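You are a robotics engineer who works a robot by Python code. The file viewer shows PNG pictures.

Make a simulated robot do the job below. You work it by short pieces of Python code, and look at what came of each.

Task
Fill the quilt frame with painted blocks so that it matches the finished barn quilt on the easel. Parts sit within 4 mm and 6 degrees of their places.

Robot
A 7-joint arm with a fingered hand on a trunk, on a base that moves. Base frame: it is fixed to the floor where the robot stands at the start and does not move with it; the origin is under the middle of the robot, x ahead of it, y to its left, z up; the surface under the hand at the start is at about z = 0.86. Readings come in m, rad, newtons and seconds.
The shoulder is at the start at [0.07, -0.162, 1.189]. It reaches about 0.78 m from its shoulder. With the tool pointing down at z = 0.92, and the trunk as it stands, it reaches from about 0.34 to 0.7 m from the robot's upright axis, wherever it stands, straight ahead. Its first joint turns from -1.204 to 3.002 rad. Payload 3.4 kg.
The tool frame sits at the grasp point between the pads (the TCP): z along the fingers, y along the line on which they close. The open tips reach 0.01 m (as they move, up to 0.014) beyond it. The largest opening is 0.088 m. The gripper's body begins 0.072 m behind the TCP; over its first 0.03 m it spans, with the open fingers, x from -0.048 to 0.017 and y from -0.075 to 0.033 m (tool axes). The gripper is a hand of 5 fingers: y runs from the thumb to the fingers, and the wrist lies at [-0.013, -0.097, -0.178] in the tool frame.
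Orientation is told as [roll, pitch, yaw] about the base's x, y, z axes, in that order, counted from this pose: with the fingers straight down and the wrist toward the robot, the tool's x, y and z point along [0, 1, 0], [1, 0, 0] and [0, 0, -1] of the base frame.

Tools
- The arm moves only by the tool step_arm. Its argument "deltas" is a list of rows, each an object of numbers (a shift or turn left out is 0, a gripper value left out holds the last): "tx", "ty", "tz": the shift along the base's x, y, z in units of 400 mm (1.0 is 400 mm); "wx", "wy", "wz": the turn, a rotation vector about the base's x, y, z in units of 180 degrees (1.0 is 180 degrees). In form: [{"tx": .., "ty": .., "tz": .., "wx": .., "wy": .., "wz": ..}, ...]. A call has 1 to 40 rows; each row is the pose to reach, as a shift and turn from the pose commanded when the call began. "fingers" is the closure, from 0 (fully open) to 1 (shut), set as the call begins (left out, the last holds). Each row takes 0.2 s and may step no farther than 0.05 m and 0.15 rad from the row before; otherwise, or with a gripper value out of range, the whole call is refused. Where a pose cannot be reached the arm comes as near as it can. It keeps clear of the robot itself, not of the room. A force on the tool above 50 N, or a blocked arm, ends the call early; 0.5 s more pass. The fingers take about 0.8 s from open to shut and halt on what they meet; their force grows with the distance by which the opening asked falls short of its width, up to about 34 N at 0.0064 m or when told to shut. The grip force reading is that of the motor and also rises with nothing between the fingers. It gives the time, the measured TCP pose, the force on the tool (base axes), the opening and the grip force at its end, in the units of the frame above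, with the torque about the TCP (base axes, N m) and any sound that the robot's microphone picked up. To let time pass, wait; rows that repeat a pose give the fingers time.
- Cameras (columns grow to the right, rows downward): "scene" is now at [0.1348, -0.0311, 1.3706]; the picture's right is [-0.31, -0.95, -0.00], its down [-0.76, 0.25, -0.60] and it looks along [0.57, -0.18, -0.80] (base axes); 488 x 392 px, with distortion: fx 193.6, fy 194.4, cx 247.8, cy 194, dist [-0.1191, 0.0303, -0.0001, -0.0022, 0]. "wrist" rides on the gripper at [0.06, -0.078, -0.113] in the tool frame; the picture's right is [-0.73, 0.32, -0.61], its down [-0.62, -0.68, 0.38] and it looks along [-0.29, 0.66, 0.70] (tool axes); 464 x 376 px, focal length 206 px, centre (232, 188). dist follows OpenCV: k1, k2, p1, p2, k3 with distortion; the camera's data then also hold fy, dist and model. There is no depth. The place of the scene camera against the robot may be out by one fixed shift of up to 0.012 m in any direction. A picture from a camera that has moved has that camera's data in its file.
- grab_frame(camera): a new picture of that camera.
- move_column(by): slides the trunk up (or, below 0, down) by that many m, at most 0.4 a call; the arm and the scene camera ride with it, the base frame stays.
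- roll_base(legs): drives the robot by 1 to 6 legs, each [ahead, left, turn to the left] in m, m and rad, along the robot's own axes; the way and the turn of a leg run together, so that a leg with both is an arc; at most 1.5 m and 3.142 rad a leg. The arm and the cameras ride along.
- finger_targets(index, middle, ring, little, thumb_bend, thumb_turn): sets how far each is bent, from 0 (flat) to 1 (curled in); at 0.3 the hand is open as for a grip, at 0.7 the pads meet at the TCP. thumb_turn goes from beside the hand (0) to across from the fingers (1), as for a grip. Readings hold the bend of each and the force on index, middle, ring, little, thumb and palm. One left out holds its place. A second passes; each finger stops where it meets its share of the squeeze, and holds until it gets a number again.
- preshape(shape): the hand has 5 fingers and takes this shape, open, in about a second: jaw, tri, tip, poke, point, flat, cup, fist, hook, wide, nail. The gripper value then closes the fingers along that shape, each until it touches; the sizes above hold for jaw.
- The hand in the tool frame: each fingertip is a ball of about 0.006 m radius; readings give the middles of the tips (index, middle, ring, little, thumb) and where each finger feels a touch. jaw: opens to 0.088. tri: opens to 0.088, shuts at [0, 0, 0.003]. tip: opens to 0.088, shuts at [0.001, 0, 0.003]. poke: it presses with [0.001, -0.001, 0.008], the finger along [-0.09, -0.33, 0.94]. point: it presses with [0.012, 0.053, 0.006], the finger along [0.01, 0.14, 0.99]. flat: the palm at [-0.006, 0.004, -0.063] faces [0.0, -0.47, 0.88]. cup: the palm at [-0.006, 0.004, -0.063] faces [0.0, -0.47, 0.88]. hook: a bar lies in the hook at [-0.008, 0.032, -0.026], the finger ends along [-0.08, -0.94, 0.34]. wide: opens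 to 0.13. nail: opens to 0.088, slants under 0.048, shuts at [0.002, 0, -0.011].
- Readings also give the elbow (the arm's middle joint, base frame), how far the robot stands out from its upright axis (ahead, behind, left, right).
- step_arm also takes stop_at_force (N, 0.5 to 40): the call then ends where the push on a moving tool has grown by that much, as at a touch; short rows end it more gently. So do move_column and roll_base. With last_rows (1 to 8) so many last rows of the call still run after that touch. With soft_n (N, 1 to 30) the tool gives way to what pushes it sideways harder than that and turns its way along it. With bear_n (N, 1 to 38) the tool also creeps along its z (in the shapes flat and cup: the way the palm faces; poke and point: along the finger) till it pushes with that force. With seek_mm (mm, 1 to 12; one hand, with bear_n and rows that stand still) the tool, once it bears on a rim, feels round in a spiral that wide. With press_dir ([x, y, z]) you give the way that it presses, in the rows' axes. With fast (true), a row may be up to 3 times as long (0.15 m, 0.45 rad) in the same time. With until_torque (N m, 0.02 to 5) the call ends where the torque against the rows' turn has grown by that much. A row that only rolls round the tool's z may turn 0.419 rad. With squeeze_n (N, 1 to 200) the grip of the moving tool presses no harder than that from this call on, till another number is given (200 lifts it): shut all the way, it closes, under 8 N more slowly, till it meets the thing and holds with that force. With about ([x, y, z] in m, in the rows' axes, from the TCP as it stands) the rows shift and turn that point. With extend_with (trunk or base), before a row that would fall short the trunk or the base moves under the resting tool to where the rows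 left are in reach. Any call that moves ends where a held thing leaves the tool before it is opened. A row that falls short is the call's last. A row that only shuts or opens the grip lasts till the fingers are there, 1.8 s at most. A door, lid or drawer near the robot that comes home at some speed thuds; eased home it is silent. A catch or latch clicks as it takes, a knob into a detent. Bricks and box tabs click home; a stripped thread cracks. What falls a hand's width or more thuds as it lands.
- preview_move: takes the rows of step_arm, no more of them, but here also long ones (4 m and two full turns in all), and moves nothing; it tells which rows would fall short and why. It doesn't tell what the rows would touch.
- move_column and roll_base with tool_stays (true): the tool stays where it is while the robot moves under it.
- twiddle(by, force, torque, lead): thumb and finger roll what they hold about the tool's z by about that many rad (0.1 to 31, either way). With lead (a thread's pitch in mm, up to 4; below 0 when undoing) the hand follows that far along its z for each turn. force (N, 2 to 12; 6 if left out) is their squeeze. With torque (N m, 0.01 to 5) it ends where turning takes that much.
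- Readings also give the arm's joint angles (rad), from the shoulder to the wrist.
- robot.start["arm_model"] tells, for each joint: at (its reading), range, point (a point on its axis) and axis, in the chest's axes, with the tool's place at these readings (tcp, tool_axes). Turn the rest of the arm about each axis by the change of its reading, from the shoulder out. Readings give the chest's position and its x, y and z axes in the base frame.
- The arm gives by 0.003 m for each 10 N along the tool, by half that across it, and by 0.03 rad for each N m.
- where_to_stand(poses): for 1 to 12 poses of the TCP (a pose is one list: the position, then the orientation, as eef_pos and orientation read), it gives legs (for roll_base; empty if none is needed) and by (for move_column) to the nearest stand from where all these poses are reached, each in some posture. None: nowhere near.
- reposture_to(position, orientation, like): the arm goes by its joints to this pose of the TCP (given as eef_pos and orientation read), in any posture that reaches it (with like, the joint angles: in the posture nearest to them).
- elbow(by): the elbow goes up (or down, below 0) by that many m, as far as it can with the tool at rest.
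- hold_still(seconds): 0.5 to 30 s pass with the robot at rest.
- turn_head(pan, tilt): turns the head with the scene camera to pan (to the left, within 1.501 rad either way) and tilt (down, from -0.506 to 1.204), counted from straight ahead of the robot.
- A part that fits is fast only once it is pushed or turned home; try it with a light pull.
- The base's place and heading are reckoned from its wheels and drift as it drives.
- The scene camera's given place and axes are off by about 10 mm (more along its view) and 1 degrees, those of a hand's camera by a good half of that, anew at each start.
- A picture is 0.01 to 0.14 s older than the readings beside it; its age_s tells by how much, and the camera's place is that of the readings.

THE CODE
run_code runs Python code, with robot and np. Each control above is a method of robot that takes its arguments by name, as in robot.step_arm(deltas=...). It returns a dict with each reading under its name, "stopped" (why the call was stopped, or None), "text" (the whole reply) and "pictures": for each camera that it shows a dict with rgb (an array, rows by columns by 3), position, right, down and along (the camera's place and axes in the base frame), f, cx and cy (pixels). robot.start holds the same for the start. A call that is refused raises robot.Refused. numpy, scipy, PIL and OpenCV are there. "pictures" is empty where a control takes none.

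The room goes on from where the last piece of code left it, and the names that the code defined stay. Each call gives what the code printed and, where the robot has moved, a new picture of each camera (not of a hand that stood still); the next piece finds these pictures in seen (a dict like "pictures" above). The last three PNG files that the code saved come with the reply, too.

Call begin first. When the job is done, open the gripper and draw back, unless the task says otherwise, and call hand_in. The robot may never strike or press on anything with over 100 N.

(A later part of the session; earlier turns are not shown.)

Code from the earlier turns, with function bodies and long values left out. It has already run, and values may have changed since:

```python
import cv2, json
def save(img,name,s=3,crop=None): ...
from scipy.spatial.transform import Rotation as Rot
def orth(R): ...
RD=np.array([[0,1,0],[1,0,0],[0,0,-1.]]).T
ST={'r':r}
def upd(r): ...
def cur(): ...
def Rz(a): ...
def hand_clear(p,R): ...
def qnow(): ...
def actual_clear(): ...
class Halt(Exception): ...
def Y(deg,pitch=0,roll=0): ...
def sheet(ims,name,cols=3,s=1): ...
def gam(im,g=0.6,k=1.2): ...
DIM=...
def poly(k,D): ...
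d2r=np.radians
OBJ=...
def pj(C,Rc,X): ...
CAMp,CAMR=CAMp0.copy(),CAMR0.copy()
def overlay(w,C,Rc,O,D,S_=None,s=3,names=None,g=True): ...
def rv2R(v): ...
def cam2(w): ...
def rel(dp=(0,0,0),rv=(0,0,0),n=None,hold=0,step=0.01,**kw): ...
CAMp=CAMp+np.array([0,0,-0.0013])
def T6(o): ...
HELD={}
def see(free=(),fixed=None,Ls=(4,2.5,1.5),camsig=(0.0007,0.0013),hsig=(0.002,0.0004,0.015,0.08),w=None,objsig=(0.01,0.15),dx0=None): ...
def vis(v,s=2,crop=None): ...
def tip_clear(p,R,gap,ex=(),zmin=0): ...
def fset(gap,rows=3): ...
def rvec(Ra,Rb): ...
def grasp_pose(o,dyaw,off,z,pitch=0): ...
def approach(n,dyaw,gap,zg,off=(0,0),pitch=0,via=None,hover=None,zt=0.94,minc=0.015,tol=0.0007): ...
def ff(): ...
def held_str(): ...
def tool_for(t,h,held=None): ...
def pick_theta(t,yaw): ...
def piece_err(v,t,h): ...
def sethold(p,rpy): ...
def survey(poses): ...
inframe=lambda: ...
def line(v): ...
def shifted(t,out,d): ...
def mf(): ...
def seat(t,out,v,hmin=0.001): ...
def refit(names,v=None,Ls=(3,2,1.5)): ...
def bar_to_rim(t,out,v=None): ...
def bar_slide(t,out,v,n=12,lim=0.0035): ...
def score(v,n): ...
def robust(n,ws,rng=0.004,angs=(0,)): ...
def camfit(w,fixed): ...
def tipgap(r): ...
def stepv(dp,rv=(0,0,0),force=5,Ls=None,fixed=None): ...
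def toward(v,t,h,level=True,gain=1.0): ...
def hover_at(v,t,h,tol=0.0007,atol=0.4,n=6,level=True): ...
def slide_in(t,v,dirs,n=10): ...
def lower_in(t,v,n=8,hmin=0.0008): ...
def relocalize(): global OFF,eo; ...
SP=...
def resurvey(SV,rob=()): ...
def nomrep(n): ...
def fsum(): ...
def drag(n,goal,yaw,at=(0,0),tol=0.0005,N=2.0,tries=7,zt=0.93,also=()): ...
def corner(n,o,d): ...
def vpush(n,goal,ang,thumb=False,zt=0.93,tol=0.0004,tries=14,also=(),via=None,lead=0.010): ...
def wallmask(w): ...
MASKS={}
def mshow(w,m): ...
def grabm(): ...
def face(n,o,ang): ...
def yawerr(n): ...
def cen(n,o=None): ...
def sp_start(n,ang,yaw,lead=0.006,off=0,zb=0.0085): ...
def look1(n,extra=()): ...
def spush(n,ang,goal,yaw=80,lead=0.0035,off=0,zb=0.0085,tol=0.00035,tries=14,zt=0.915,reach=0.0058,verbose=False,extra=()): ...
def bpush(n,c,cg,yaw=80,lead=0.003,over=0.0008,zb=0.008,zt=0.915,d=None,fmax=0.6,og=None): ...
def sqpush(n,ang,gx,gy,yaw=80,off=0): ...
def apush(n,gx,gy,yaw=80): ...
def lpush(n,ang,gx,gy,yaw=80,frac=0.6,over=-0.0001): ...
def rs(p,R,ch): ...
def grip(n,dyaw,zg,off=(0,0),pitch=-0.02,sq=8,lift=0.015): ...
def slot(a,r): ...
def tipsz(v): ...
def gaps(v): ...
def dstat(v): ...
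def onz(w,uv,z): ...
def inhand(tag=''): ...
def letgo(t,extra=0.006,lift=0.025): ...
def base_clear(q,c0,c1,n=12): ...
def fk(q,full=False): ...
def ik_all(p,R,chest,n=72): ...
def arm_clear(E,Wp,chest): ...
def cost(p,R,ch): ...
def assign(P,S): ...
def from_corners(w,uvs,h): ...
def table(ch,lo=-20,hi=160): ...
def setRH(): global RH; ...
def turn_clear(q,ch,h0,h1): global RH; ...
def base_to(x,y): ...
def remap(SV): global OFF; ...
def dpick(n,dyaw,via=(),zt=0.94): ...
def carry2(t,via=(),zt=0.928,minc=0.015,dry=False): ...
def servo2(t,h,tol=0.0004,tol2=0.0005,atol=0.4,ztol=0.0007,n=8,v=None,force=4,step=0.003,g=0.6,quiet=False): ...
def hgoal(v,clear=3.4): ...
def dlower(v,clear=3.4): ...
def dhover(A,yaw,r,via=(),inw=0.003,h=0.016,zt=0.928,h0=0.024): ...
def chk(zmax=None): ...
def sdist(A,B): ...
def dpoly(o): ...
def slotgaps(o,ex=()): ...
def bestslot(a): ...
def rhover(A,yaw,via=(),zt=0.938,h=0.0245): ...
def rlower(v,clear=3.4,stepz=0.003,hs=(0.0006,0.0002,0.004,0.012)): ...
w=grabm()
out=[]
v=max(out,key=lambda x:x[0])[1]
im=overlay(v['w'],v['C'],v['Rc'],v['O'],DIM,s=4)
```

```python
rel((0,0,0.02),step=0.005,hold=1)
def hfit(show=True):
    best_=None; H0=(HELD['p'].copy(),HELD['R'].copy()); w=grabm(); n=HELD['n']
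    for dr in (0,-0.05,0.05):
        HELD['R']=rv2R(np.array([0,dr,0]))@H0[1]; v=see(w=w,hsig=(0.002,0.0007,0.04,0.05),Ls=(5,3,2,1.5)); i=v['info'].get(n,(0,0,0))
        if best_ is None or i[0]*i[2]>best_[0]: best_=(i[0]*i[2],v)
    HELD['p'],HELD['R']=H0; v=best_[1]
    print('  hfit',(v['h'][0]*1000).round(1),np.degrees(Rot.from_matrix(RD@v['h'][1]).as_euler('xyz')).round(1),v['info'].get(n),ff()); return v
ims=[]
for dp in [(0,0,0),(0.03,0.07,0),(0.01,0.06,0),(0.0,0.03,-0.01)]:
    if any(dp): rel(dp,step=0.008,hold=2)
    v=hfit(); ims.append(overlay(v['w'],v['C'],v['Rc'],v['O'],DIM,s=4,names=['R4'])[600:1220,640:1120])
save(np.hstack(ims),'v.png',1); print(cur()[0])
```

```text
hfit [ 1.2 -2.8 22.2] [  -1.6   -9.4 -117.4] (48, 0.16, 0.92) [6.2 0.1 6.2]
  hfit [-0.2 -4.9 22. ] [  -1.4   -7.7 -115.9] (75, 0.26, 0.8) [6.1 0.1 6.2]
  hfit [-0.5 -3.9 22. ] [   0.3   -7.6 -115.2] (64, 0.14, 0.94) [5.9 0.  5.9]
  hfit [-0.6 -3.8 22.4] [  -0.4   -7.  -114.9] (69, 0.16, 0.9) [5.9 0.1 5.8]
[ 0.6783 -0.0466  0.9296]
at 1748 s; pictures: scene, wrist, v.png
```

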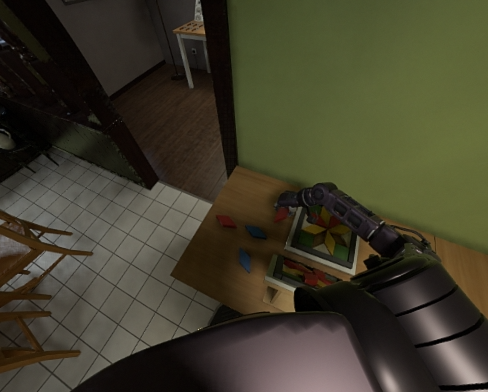

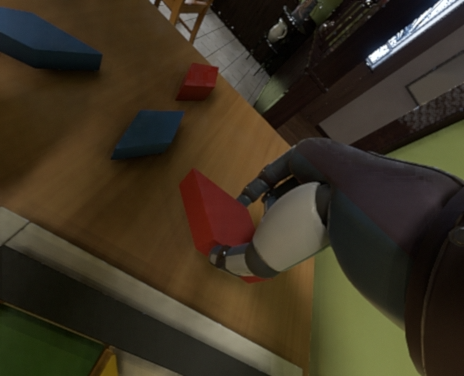

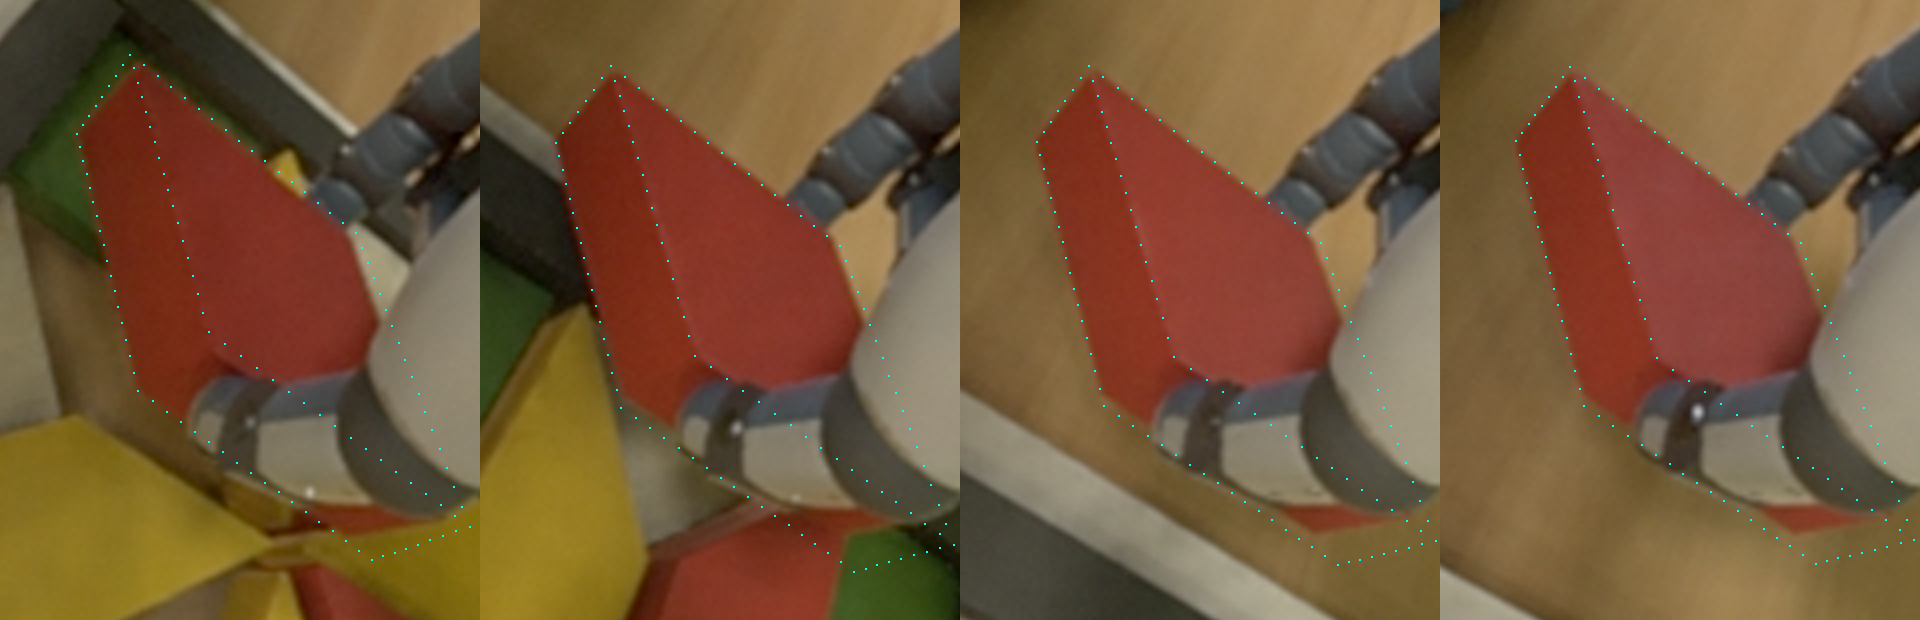

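```python
w=v['w']; o=cv2.resize(gam(w['rgb']),None,fx=5,fy=5,interpolation=cv2.INTER_CUBIC)
for m,c in ((w['mask'],(255,0,255)),(MASKS['tip',0.035],(0,255,255))):
    M=cv2.resize(m.astype(np.uint8),None,fx=5,fy=5,interpolation=cv2.INTER_NEAREST); o[cv2.morphologyEx(M,cv2.MORPH_GRADIENT,np.ones((2,2),np.uint8))>0]=c
save(o[650:1550,800:1750],'v.png',1); print(MASKS['tip',0.035].dtype,w['mask'].dtype)
```

```text
uint8 uint8
at 1748 s; pictures: v.png
```

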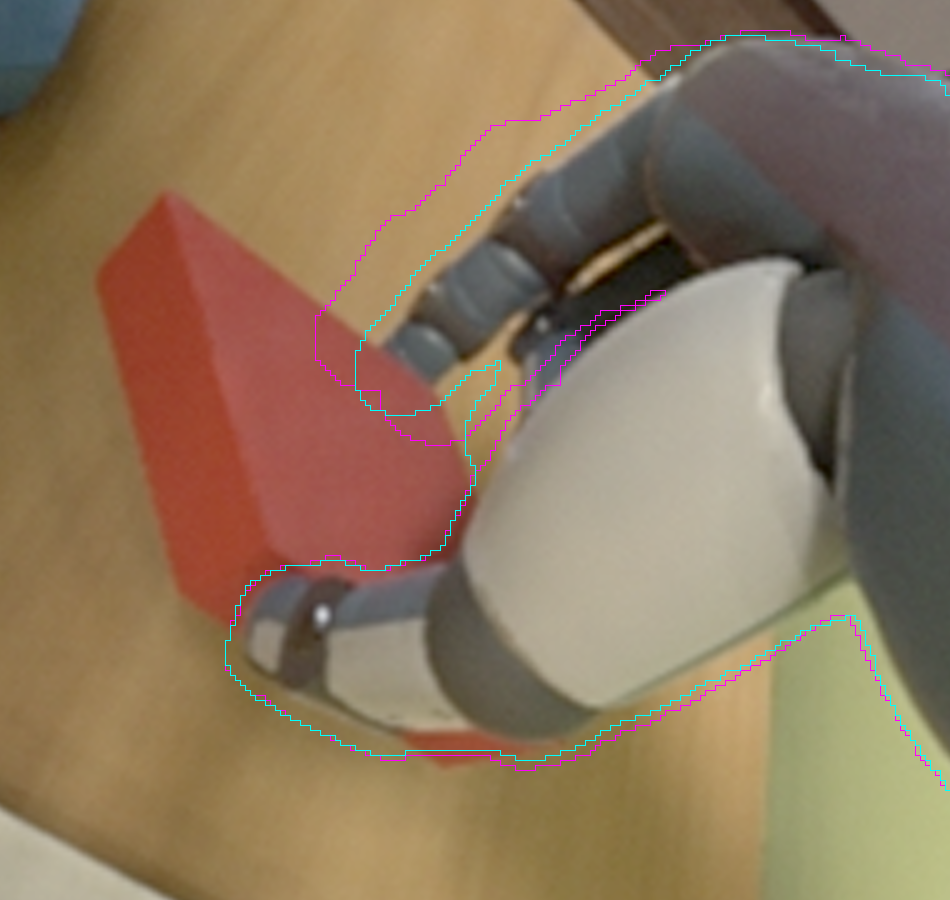

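```python
MH=cv2.erode(MASKS['tip',0.035],np.ones((4,4),np.uint8))
cv2.fillPoly(MH,[((np.array([(340,300),(385,335),(445,385),(465,450),(440,470),(330,400)])+[800,650])/5).round().astype(np.int32)],0)
MH[:,300:]=MASKS['tip',0.035][:,300:]
_grabm0=grabm
def grabm():
    w=_grabm0()
    if HELD.get('n') and w['r']['shape']=='tip': w['mask']=MH
    return w
uv=(np.array([(165,184),(93,268),(178,597),(275,555),(440,395),(449,771)])+[800,650]+0.5)/5-0.5
P2=poly('R',DIM); L=np.r_[np.c_[P2,np.zeros(4)],np.c_[P2,np.full(4,0.027)]]
sethold((0.8,0,23.3),(0,0,-111)); U=pj(CAMp,CAMR,L@HELD['R'].T+HELD['p'])[0]; idx=[int(np.linalg.norm(U-u,axis=1).argmin()) for u in uv]; print(idx,(U[idx]-uv).round(1))
import scipy.optimize as so
f=lambda x:(pj(CAMp,CAMR,L[idx]@(rv2R(x[3:])@HELD['R']).T+HELD['p']+x[:3])[0]-uv).ravel()
s=so.least_squares(f,np.zeros(6),x_scale=[1e-3]*3+[0.02]*3); HELD['p']=HELD['p']+s.x[:3]; HELD['R']=rv2R(s.x[3:])@HELD['R']; print(held_str(),s.fun.round(1))
ims=[]
for k in range(3):
    v=see(hsig=(0.002,0.001,0.04,0.04),Ls=(2.5,2,1.5)); print((v['h'][0]*1000).round(1),np.degrees(Rot.from_matrix(RD@v['h'][1]).as_euler('xyz')).round(1),v['info']['R4'])
    ims.append(overlay(v['w'],v['C'],v['Rc'],v['O'],DIM,s=4,names=['R4'])[600:1220,640:1120])
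save(np.hstack(ims),'v.png',1)
```

```text
[6, 2, 3, 7, 5, 0] [[ 2.4 -3.4]
 [ 0.5 -4.3]
 [ 1.5 -1.7]
 [ 2.7 -1.1]
 [ 2.6 -0.7]
 [ 0.6 -1.3]]
p=[-0.7  0.2 27.1] rpy=[   0.3   -2.3 -111.6] [-0.2  0.2 -0.4 -0.5  0.5 -0.1 -0.1 -0.4  0.2  0.9  0.1 -0.1]
[ 0.1  0.4 26.6] [   1.2   -1.8 -111.2] (88, 0.12, 0.94)
[ 0.1  0.3 26.6] [   1.1   -1.6 -111.1] (88, 0.12, 0.92)
[ 0.1  0.3 26.6] [   1.2   -1.5 -111. ] (88, 0.13, 0.93)
at 1748 s; pictures: v.png
```

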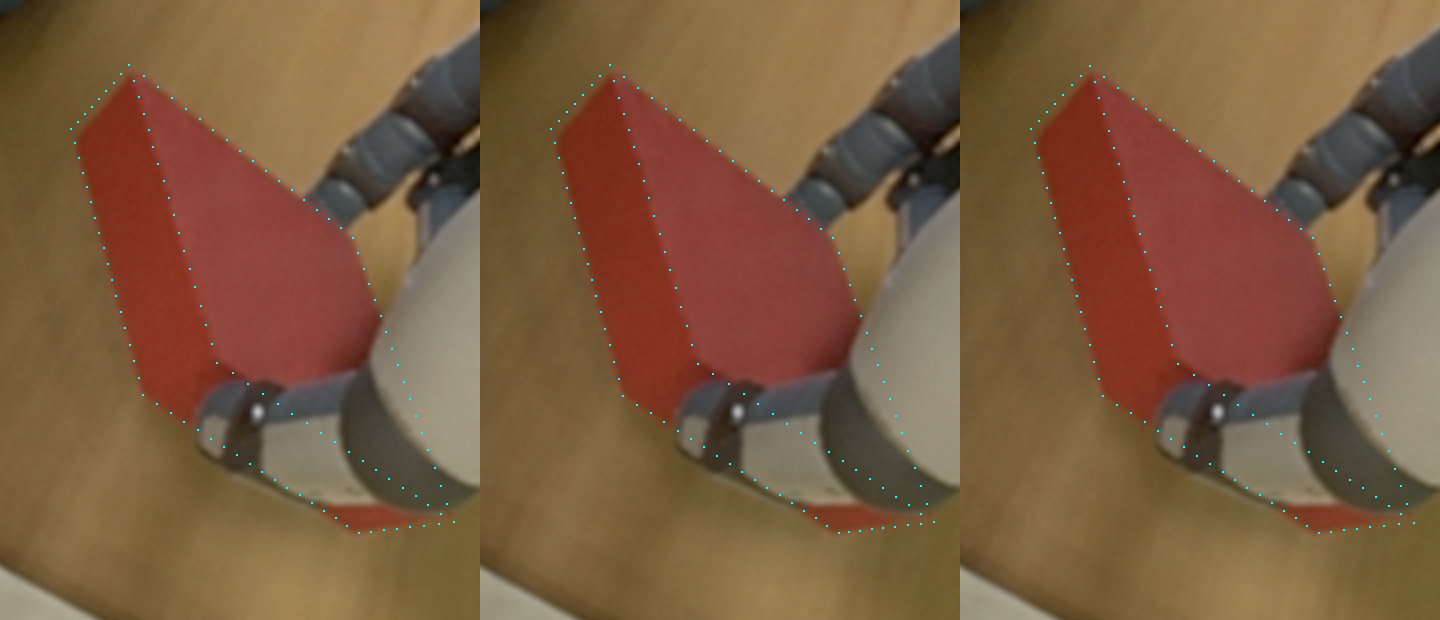

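```python
HELD['p'],HELD['R']=v['h']
po,Ro=T6(v['O']['R4']); print(po)
rel((0.005,0.012,-(po[2]-DIM['zt'])+0.006),step=0.004,hold=2,stop_at_force=4)
for k in range(5):
    v=see(hsig=(0.002,0.001,0.04,0.04),Ls=(3,2,1.5)); po,Ro=T6(v['O']['R4']); F=mf(); print((po[2]-DIM['zt'])*1000,(v['h'][0]*1000).round(1),F,ff())
    if po[2]-DIM['zt']<0.0008 or F[2]>0.3: break
    rel((0,0,-min(0.003,po[2]-DIM['zt']-0.0002)),n=3,hold=2,stop_at_force=3.5)
upd(robot.step_arm(deltas=[{}]*4,fingers=1.0,squeeze_n=1.5)); fset(0.05,rows=4)
OBJ['R4']=np.r_[po[:2],np.arctan2(Ro[1,0],Ro[0,0])]; HELD.clear()
v=see(['R4'],Ls=(4,2.5,1.5)); OBJ['R4']=v['O']['R4']; print(OBJ['R4'],v['info']['R4']); save(vis(v,2),'v.png',1)
```

```text
[ 0.6776 -0.0475  0.902 ]
6.968339334361251 [ 0.1  0.4 26.6] [ 0.11 -0.49 -0.43] [6.2 0.  6. ]
3.9788426395530596 [ 0.   0.2 26.4] [ 0.04 -0.12 -0.42] [6.1 0.1 6. ]
0.6623476174004717 [ 0.9  0.1 26.3] [ 0.01  0.09 -0.14] [6.2 0.  6.1]
[ 0.682  -0.0359 -0.4777] (76, 0.18, 0.87)
at 1759 s; pictures: scene, wrist, v.png
```

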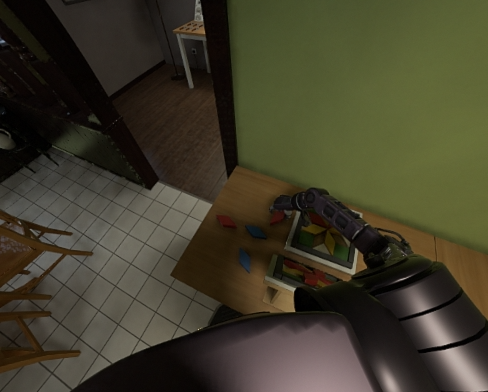

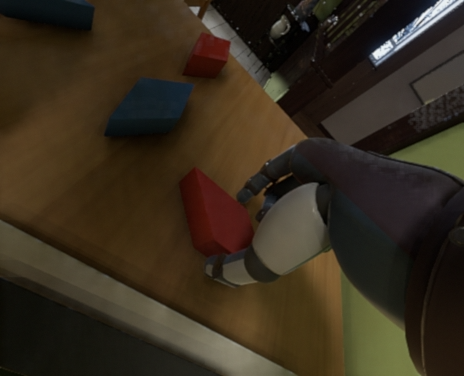

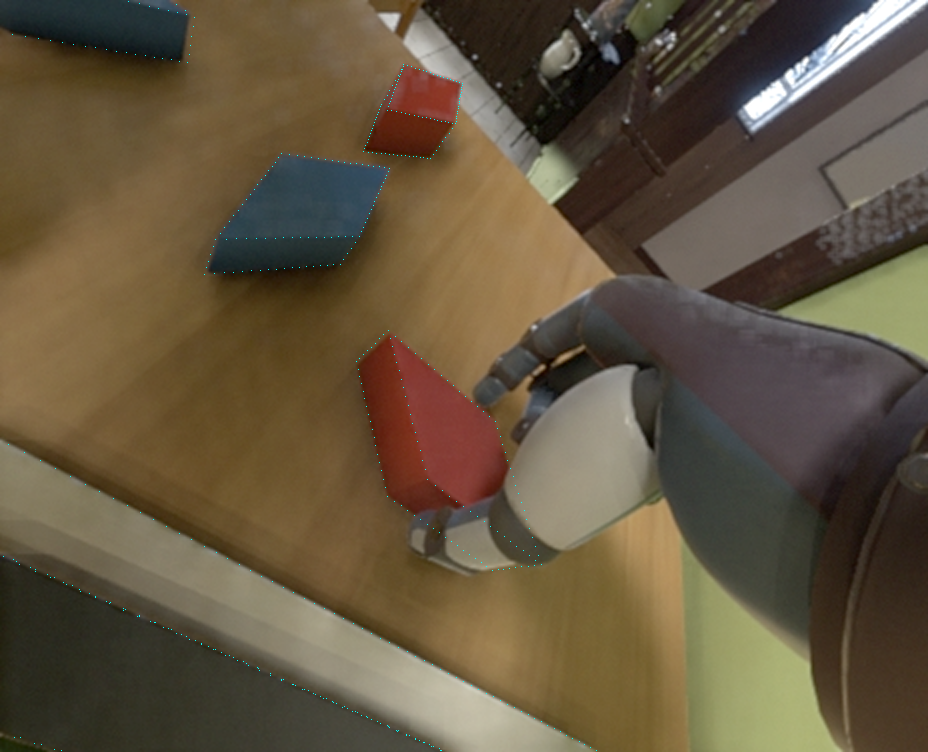

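```python
def chk(upd_=True):
    n=HELD['n']; w=grabm(); H0=(HELD['p'].copy(),HELD['R'].copy()); best_=None
    for dz in (0,0.002,0.004):
        HELD['p']=H0[0]+[0,0,dz]; v=see(w=w,hsig=(0.0012,0.001,0.02,0.03),Ls=(3,2,1.5)); i=v['info'].get(n,(0,0,0)); sc=i[0]*i[2]*(1.05 if dz==0 else 1)
        if best_ is None or sc>best_[0]: best_=(sc,v)
    HELD['p'],HELD['R']=H0; v=best_[1]; ST['v']=v; depth=DIM['h'+n[0]]-(v['h'][0][2]-0.003)
    print('  chk',(v['h'][0]*1000).round(1),np.degrees(Rot.from_matrix(RD@v['h'][1]).as_euler('xyz')).round(1),ff(),'depth %.1f'%(depth*1000),v['info'].get(n))
    if ff()[2]<2 or depth<0.0045: raise Halt('grip doubtful')
    if upd_ and v['info'].get(n,(0,0,0))[2]>0.88: HELD['p']=(2*HELD['p']+v['h'][0])/3; HELD['R']=orth(2*HELD['R']+v['h'][1])
    return v
def rowcarry(t,zt=0.938,seg=0.05):
    p,R=tool_for(t,0); rel((0,0,zt-cur()[0][2]),step=0.008,hold=1); chk()
    while True:
        pc,Rc=cur(); dp=np.r_[p[:2],zt]-pc; rv=rvec(Rc,R); k=max(np.linalg.norm(dp)/seg,np.linalg.norm(rv)/0.2,1)
        r=rel(dp/k,rv/k,step=0.008,hold=1,stop_at_force=None) if False else rel(dp/k,rv/k,step=0.008,hold=1)
        if r['stopped'] or 'short' in r['text']: raise Halt(r['text'][-400:])
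        v=chk(); ac=actual_clear()
        if min(ac)<0.025: raise Halt(f'clearance {ac}')
        if k==1: return v
grip('R4',112.5,0.8822,sq=6,lift=0.012); chk()
t=pick_theta(bestslot(157.5),87); ST['t']=t; out=np.array([np.cos(d2r(157.5)+OBJ['F'][2]),np.sin(d2r(157.5)+OBJ['F'][2])]); ST['out']=out
v=rowcarry(t); print(actual_clear(),qnow())
v=servo2(shifted(t,out,0.001),0.031,tol=0.0012,tol2=0.0015,atol=1.0,step=0.008,n=3,ztol=0.002); chk()
v=servo2(shifted(t,out,0.001),0.024,tol=0.0005,tol2=0.0007,atol=0.4,step=0.004,ztol=0.0012,n=7); dstat(v)
im=overlay(v['w'],v['C'],v['Rc'],v['O'],DIM,s=4); save(im[560:1260,560:1260],'v.png',1)
```

```text
down None [ 0.6827 -0.0366  0.8821] [0. 0. 0.] [0.5, 0.3, -0.3] [-0.4  0.3]
 down None [ 0.6823 -0.0369  0.8823] [0. 0. 0.] [0.4, 0.3, -0.5] [ 0.1 -0.3]
 down None [ 0.682  -0.0351  0.8817] [0.1 0.  0.1] [-0.3, -0.1, -0.1] [-0.1  0. ]
 down None [ 0.6807 -0.0351  0.882 ] [0. 0. 0.] [0.5, 0.4, -0.3] [-0.1  0.1]
 closed 0.0334 0.0341 6.3 [5.2 0.  5.4] [-0.5, 0.2, 0.1] moved [-0.3  0.8] 1.1 (64, 0.14, 0.94) [[0.0003, 0.0183, 0.0026], None, None, None, [-0.0002, -0.0202, 0.002]]
 held0 p=[-0.4 -0.2 22.8] rpy=[  -1.2   -0.3 -111.4]
 tips over table [18.8 20. ] in block [[-8.4, 19.5], [8.8, -23.3]]
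 held1 p=[-0.2 -0.4 22.8] rpy=[  -1.4    0.6 -111.2] (84, 0.16, 0.92) [5.3 0.  5.3]
  chk [-0.2 -0.4 22.9] [  -1.4    0.7 -111.2] [5.3 0.  5.3] depth 7.1 (84, 0.16, 0.94)
157.5 off nominal [-0.2  0.1] -0.55 {'Y1': 1.24, 'Y4': 1.03, 'G2': 1.03, 'T1': 1.27, 'K2': 3.55}
  chk [-0.3 -0.4 23.1] [  -1.6    0.9 -111.4] [5.3 0.  5.5] depth 6.9 (87, 0.13, 0.95)
  chk [-0.9 -0.2 23.5] [  -1.     0.8 -113.2] [5.4 0.1 5.4] depth 6.5 (88, 0.19, 0.9)
  chk [-0.  -1.  22.4] [  -1.     0.7 -111.7] [5.8 0.1 5.9] depth 7.6 (87, 0.19, 0.94)
  chk [ 1.2 -1.3 21. ] [  -0.5    0.9 -111.9] [5.8 0.1 5.8] depth 9.0 (79, 0.16, 0.86)
  chk [ 0.4 -0.7 22.5] [  -1.     1.5 -111.5] [5.8 0.1 5.9] depth 7.5 (84, 0.26, 0.85)
(np.float64(0.1224031697482402), np.float64(0.08700930786765507), np.float64(0.1565285688992028)) [-0.681  1.056  0.099  1.688  1.785 -0.656 -1.299]
  s h=31.0 [ -0.9  -0.3 -12.6] 0.89 tilt [0.5 0.5] hand [ 0.2 -0.5 22.8] (85, 0.27, 0.88) [5.8 0.1 5.9] [0.0, -0.6, 0.8]
  s h=31.0 [-0.7 -0.2 -0.2] 0.4 tilt [0.7 0.7] hand [ 0.2 -0.5 22.9] (78, 0.18, 0.9) [5.9 0.  5.8] [0.0, -0.1, 0.3]
  chk [ 0.2 -0.6 22.7] [  -0.8    1.3 -111.6] [5.9 0.  5.8] depth 7.3 (79, 0.21, 0.85)
  s h=24.0 [-0.7 -0.2 -7.2] 0.41 tilt [0.7 0.7] hand [ 0.2 -0.5 22.9] (78, 0.24, 0.88) [5.9 0.  5.8] [0.0, -0.1, 0.3]
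  s h=24.0 [ 0.  -0.8 -1.2] 0.33 tilt [0.9 0.6] hand [ 0.1 -0.4 22.9] (82, 0.2, 0.88) [5.8 0.1 5.9] [-0.6, 0.4, -0.2]
  s h=24.0 [ 0.3  0.4 -0.7] -0.26 tilt [0.3 0.3] hand [ 0.  -0.4 22.9] (72, 0.15, 0.92) [5.8 0.  5.8] [-0.4, -0.1, -0.5]
   tips clear [27.6, 19.2] gaps {'R1': 5.9, 'Y1': 1.9, 'Y2': 5.4, 'Y3': 5.1, 'Y4': 1.1, 'G2': 1.1, 'T1': 0.2, 'K2': 1.4} h 24.7
at 1778 s; pictures: scene, wrist, pick.png, v.png
```

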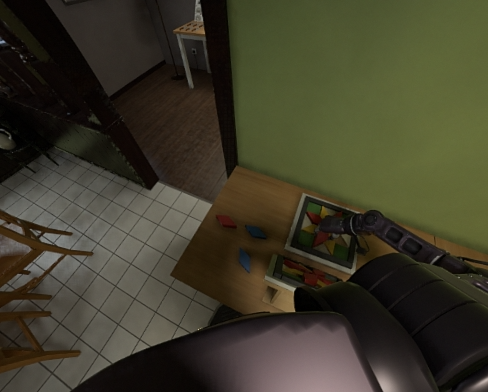

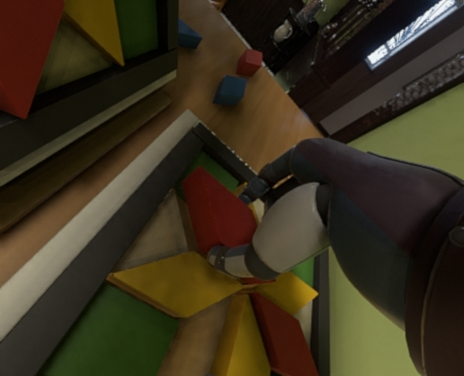

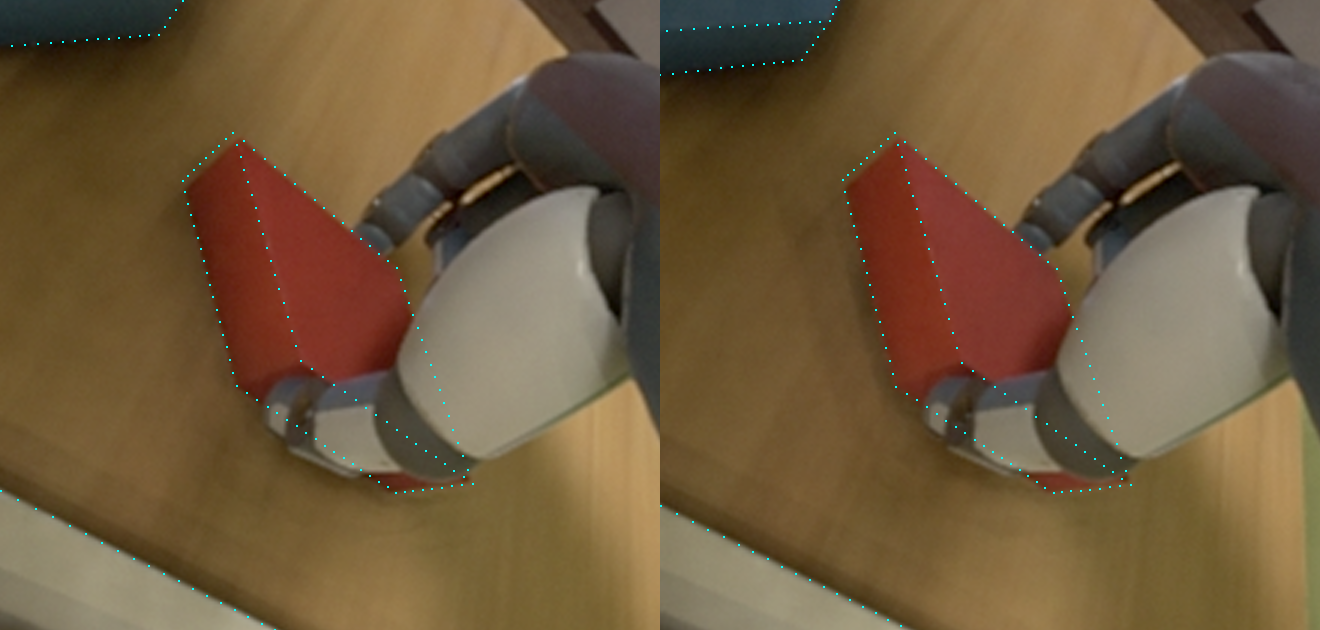

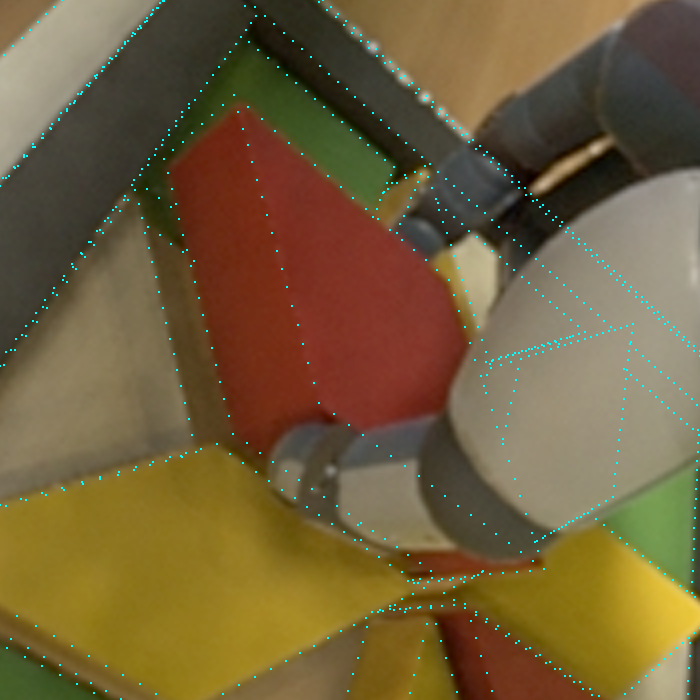

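```python
def rlower(v,clear=3.2,stepz=0.003,hs=(0.0007,0.0002,0.006,0.012),bo=0.001,bi=-0.0013):
    t0=ST['t']; hg=hgoal(v,clear); print('goal h %.1f'%(hg*1000)); v['ok']=False; h_ref=see(w=v['w'],Ls=(3,2,1.5),hsig=(0.001,0.0005,0.04,0.02))['h']
    def tgt(v): return shifted(t0,ST['out'],bo if T6(v['O'][HELD['n']])[0][2]-DIM['ff']>0.0178 else bi)
    for k in range(26):
        t=tgt(v); dp,da,po,tilt=piece_err(v,t,hg); dl=Rz(-t[2])@dp; h=po[2]-DIM['ff']
        if dp[2]>-0.0006 and abs(dl[1])<0.0007 and abs(dl[0])<0.001 and abs(da)<d2r(0.7): v['ok']=True; break
        crossing=(0.0195<h<0.0245) or (0.0112<h<0.0165); good=abs(dl[1])<0.0006 and abs(dl[0])<0.001 and abs(da)<d2r(0.5)
        dz=max(dp[2],-stepz) if (good or not crossing) else 0
        if dp[2]>-0.002: dz=dp[2]*0.7
        rv=np.r_[0,0,da*0.5 if abs(da)>d2r(0.2) else 0]; mv=Rz(t[2])@np.r_[dl[:2]*0.6,dz]
        r=rel(mv-np.cross(rv,po-v['p']),rv,n=3,hold=3,stop_at_force=3.5); F=np.array(r.get('mean force',r['force']))
        w=grabm(); h2=see(w=w,Ls=(4,2.5,1.5),hsig=(0.001,0.0005,0.04,0.02))['h']; dt=np.degrees(rvec(h_ref[1],h2[1]))[:2]
        v=see(w=w,Ls=(3,2,1.5),hsig=hs); t=tgt(v); dp,da,po,tilt=piece_err(v,t,hg); v['ok']=False
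        print('  h %.1f'%((po[2]-DIM['ff'])*1000),((Rz(-t[2])@dp)[:2]*1000).round(1),round(np.degrees(da),2),'dtilt',dt.round(1),'hand',(v['h'][0]*1000).round(1),v['info'][HELD['n']],ff(),F.round(1),'min gap',min(gaps(v).values()),r['stopped'] or '')
        if r['stopped'] or F[2]>0.9 or np.linalg.norm(dt)>3.5 or v['info'][HELD['n']][2]<0.5: print('  touch?',mf()); break
    dstat(v); save(gam(vis(v,3,(110,110,340,330)),0.9,1.15),'v.png',1); return v
v=rlower(v); print(v['ok'])
```

```text
goal h 8.7
  h 22.9 [0.  0.7] -0.25 dtilt [0.2 0.4] hand [-0.  -0.4 22.9] (69, 0.17, 0.88) [5.7 0.  5.8] [-0.  -0.2 -0.5] min gap 0.1 
  h 21.8 [ 0.3 -0.2] 1.21 dtilt [ 0.6 -0.3] hand [-0.4  0.  22.9] (66, 0.15, 0.95) [5.3 0.  5.2] [-0.  -0.2 -0.2] min gap -0.6 
  h 22.5 [0.5 0.3] -0.39 dtilt [-0.1 -0.4] hand [-0.1 -0.3 22.9] (71, 0.14, 0.9) [5.5 0.  5.4] [ 0.3 -0.6 -0.3] min gap 0.1 
  h 20.0 [-0.5  0.1] -0.55 dtilt [0.3 0.7] hand [-0.  -0.3 22.9] (68, 0.15, 0.87) [5.3 0.1 5.4] [-0.1  0.1 -0.4] min gap 0.5 
  h 19.7 [ 0.  -0.4] -0.28 dtilt [ 0.  -0.5] hand [-0.1 -0.3 22.8] (68, 0.16, 0.88) [5.4 0.1 5.4] [ 0.2 -0.2 -0.4] min gap 0.5 
  h 16.1 [3.  0.2] 0.13 dtilt [-0.1 -0.8] hand [ 0.1 -0.1 22.9] (78, 0.11, 0.87) [5.6 0.  5.8] [ 0.   0.1 -0.3] min gap 0.4 
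  h 16.0 [ 0.8 -0.6] 0.45 dtilt [ 0.1 -0.5] hand [-0.  -0.1 22.9] (73, 0.16, 0.88) [5.7 0.  5.7] [ 0.3 -0.1 -0.4] min gap 0.3 
  h 12.5 [ 0.5 -0.5] -0.36 dtilt [-0.1  0.5] hand [ 0.   0.1 22.9] (69, 0.16, 0.93) [5.6 0.  5.8] [ 0.1 -0.1  0.1] min gap 0.1 
  h 10.2 [0.8 0.5] -0.31 dtilt [0.3 0.5] hand [ 0.7 -0.2 22.8] (73, 0.25, 0.84) [5.7 0.  5.8] [-0.2  0.3 -0.4] min gap 0.4 
  h 8.7 [ 0.7 -0.7] 0.17 dtilt [0.5 0.2] hand [ 0.9 -0.2 22.7] (73, 0.36, 0.81) [5.7 0.  5.7] [ 0.4  0.1 -0.2] min gap 0.5 
   tips clear [3.7, 2.4] gaps {'R1': 4.2, 'R2': 4.4, 'Y1': 0.5, 'Y2': 3.4, 'Y3': 4.2, 'Y4': 1.5, 'G2': 0.5, 'T1': 2.2, 'K2': 3.7} h 8.7
True
at 1792 s; pictures: scene, wrist, v.png
```

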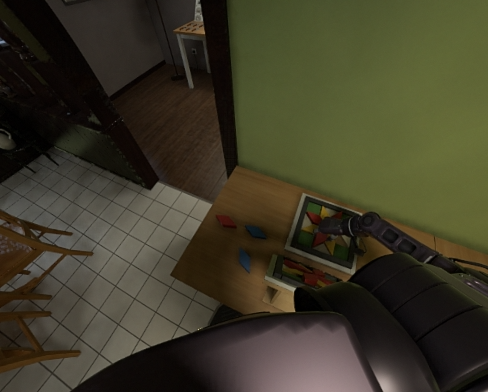

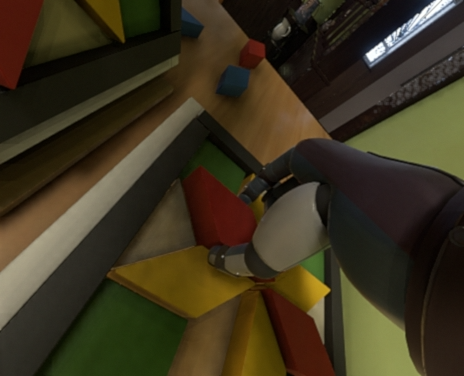

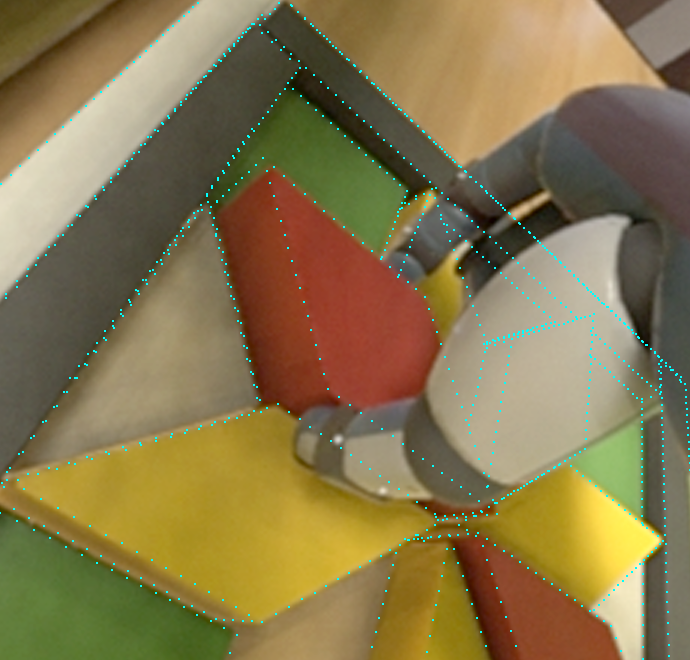

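```python
v=letgo(ST['t'])
rel((0,0,0.015),hold=1)
SV=survey([SP[1]]+SP[3:]); resurvey(SV,rob=('R4',)); bestslot(247.5)
sheet([overlay(w,*cam2(w),OBJ,DIM,s=2,names=['F']+inframe()) for w in (SV[0],SV[1])],'sv.png',2)
```

```text
tips clear [2.2, 3.0] gaps {'R1': 4.0, 'R2': 3.4, 'Y1': -0.3, 'Y2': 2.7, 'Y3': 4.5, 'Y4': 0.9, 'G2': 1.7, 'T1': 1.4, 'K2': 3.8} h 8.6
  eased [1.6 0.1 1.5] [-1.2  0.  -8.6]
  sound []
 released R4: in frame [-46.6  19.6] err [ 1.47 -0.28] mm -0.10 deg (45, 0.16, 0.91) [0.  0.  0.1] [0.6, -0.1, -0.4]
 lifted None R4: in frame [-46.3  19.4] err [ 1.76 -0.48] mm -0.64 deg (49, 0.17, 0.92)
R4 at [-46.3  19.4] off nominal [ 1.5 -0.4] |1.6| mm -1.2 deg
2.5 4800 mad 0.134
2 4809 mad 0.131
1.5 4776 mad 0.126
F [ 0.6853 -0.2308 -0.051 ]
R1 at [ 49. -22.] off nominal [ 1.2 -2.2] |2.5| mm -0.2 deg 196 0.14
R2 at [22.  49.7] off nominal [2.2 1.9] |2.9| mm -0.0 deg 259 0.18
R4 at [-45.8  19. ] off nominal [ 2.  -0.8] |2.2| mm -1.1 deg 287 0.12
Y1 at [-19.7  49.1] off nominal [0.1 1.3] |1.3| mm -1.0 deg 233 0.13
Y2 at [49.4 19.3] off nominal [ 1.6 -0.5] |1.6| mm -0.4 deg 196 0.11
Y3 at [ 19.8 -50.4] off nominal [-0.  -2.6] |2.6| mm 0.1 deg 223 0.1
Y4 at [-49.7 -20.9] off nominal [-1.9 -1.1] |2.2| mm -1.1 deg 299 0.13
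G1 at [-69.2 -69. ] off nominal [-1.6 -1.4] |2.1| mm -0.1 deg 221 0.13
G2 at [-69.6  68.4] off nominal [-2.   0.8] |2.2| mm 1.0 deg 106 0.26
G3 at [69.4 69. ] off nominal [1.8 1.4] |2.3| mm 0.1 deg 127 0.05
G4 at [ 69.  -69.4] off nominal [ 1.4 -1.8] |2.2| mm -0.0 deg 36 0.05
T1 at [-76.7  -0.2] off nominal [-0.9 -0.1] |0.9| mm -0.6 deg 107 0.28
T2 at [77.6 -1.1] off nominal [ 1.8 -1.1] |2.1| mm -0.2 deg 38 0.03
T3 at [ -0.5 -77.5] off nominal [-0.5 -1.7] |1.7| mm -0.2 deg 177 0.14
T4 at [-0.1 77.7] off nominal [-0.1  1.9] |1.9| mm 0.0 deg 100 0.07
K1 at [ -9.  106.6] off nominal [1. 1.] |1.4| mm -0.0 deg 445 0.17
K2 at [-106.8   -9.9] off nominal [-1.2  0.1] |1.2| mm -0.1 deg 410 0.18
K3 at [106.2   9.7] off nominal [ 0.6 -0.3] |0.6| mm -0.1 deg 254 0.1
K4 at [   9.4 -106.5] off nominal [-0.6 -0.9] |1.0| mm 0.1 deg 380 0.19
247.5 off nominal [-0.9 -1.5] -0.34 {'R1': 4.18, 'R4': 2.15, 'Y3': 1.47, 'Y4': 1.26, 'G1': 1.48, 'T3': 1.26, 'K4': 2.02}
at 1807 s; pictures: scene, wrist, put.png, sv.png
```

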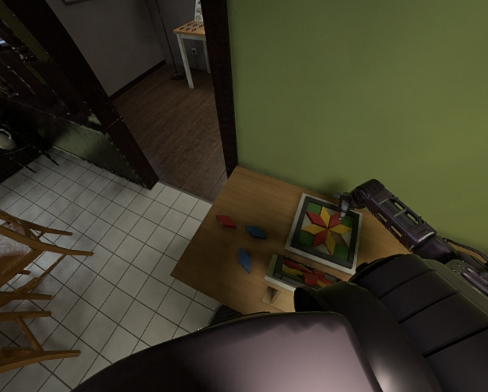

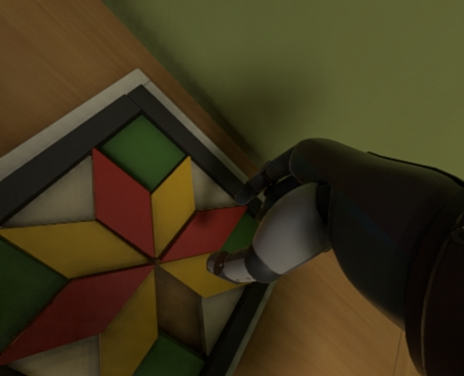

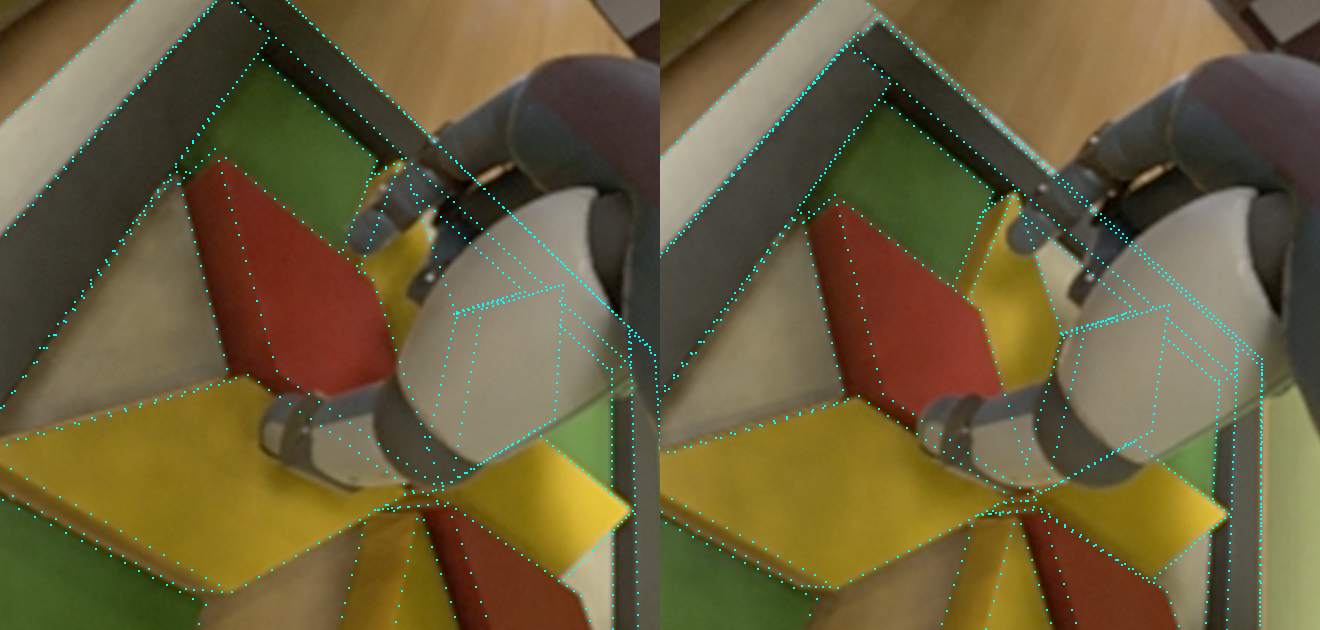

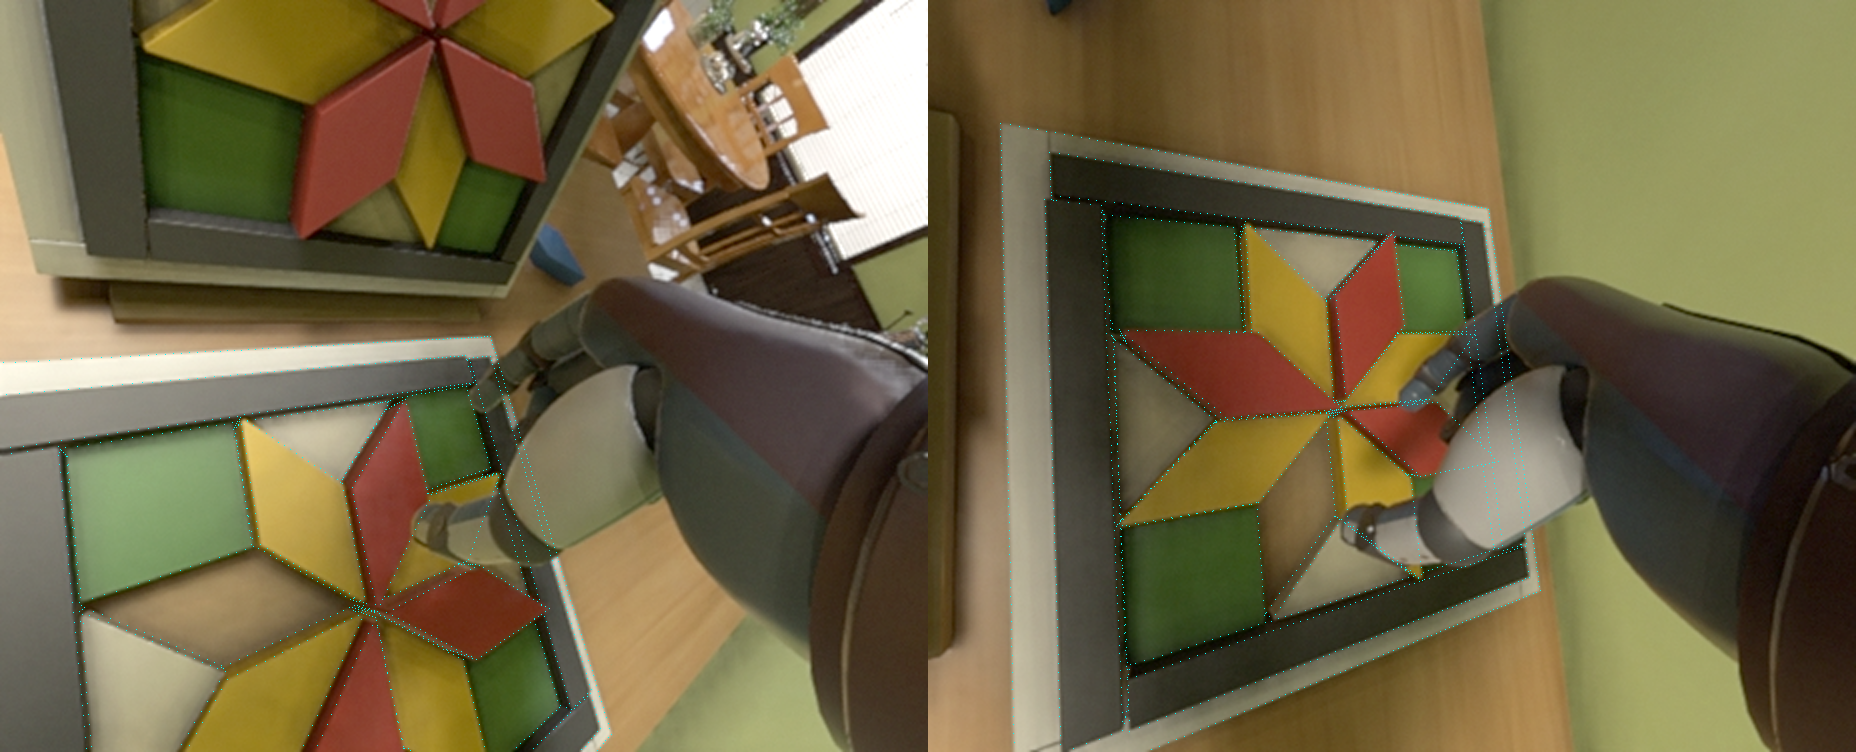

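```python
def dpick(n,dyaw,via=(),zt=0.94,depth=0.007):
    zg=DIM['zt']+DIM['h'+n[0]]-depth+0.003
    p,R=grasp_pose(OBJ[n],dyaw,(0,0),zg,-0.02); print('tip clear',tip_clear(p,R,0.05,[n]),np.round(hand_clear(p,R),3))
    approach(n,dyaw,0.050,zg,pitch=-0.02,via=[(np.array(a,float),b) for a,b in via],zt=zt)
    grip(n,dyaw,zg,sq=6,lift=0.012); return chk()
v=dpick('R3',67.5,via=[((0.68,-0.06,0.96),Y(100,-0.02))],zt=0.95); print(qnow(),actual_clear())
```

```text
tip clear [(0.0559, 'B1'), (0.1049, 'B2')] [0.16  0.143]
 appr R3 (76, 0.12, 0.88) [ -0.4   0.6 -49.3] [ 0.08  0.12 -0.06]
 appr R3 (75, 0.1, 0.93) [ 0.5  1.  -0.9] [-0.01 -0.19  0.05]
 appr R3 (78, 0.13, 0.88) [ 0.1 -0.4  0.1] [-0.02 -0.18 -0.07]
 down None [0.5889 0.1575 0.8802] [0. 0. 0.] [-0.4, 0.3, 0.5] [-0.1  0. ]
 down None [0.5888 0.156  0.8823] [0.  0.1 0. ] [0.5, -0.4, 0.1] [0.1 0.1]
 closed 0.034 0.0362 6.2 [5.4 0.  5.4] [0.2, 0.1, 0.4] moved [-0.5  0.2] 0.2 (63, 0.12, 0.92) [[0.0, 0.0192, 0.0033], None, None, None, [-0.0004, -0.0199, 0.0018]]
 held0 p=[-0.1  0.6 23.4] rpy=[ -0.9   0.6 -67.5]
 tips over table [21.  20.8] in block [[8.1, 20.9], [-9.5, -24.1]]
 held1 p=[ 0.3  0.3 23.3] rpy=[ -1.1   0.9 -67.4] (73, 0.1, 0.93) [5.3 0.  5.3]
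  chk [ 0.2  0.1 23. ] [ -1.1   0.9 -67.5] [5.3 0.  5.3] depth 7.0 (71, 0.11, 0.94)
[ 0.845  0.318 -1.339  0.829  1.796 -1.1   -1.742] (np.float64(0.1109808239662286), np.float64(0.16499537557366623), np.float64(0.14271965878528253))
at 1826 s; pictures: scene, wrist, pick.png
```

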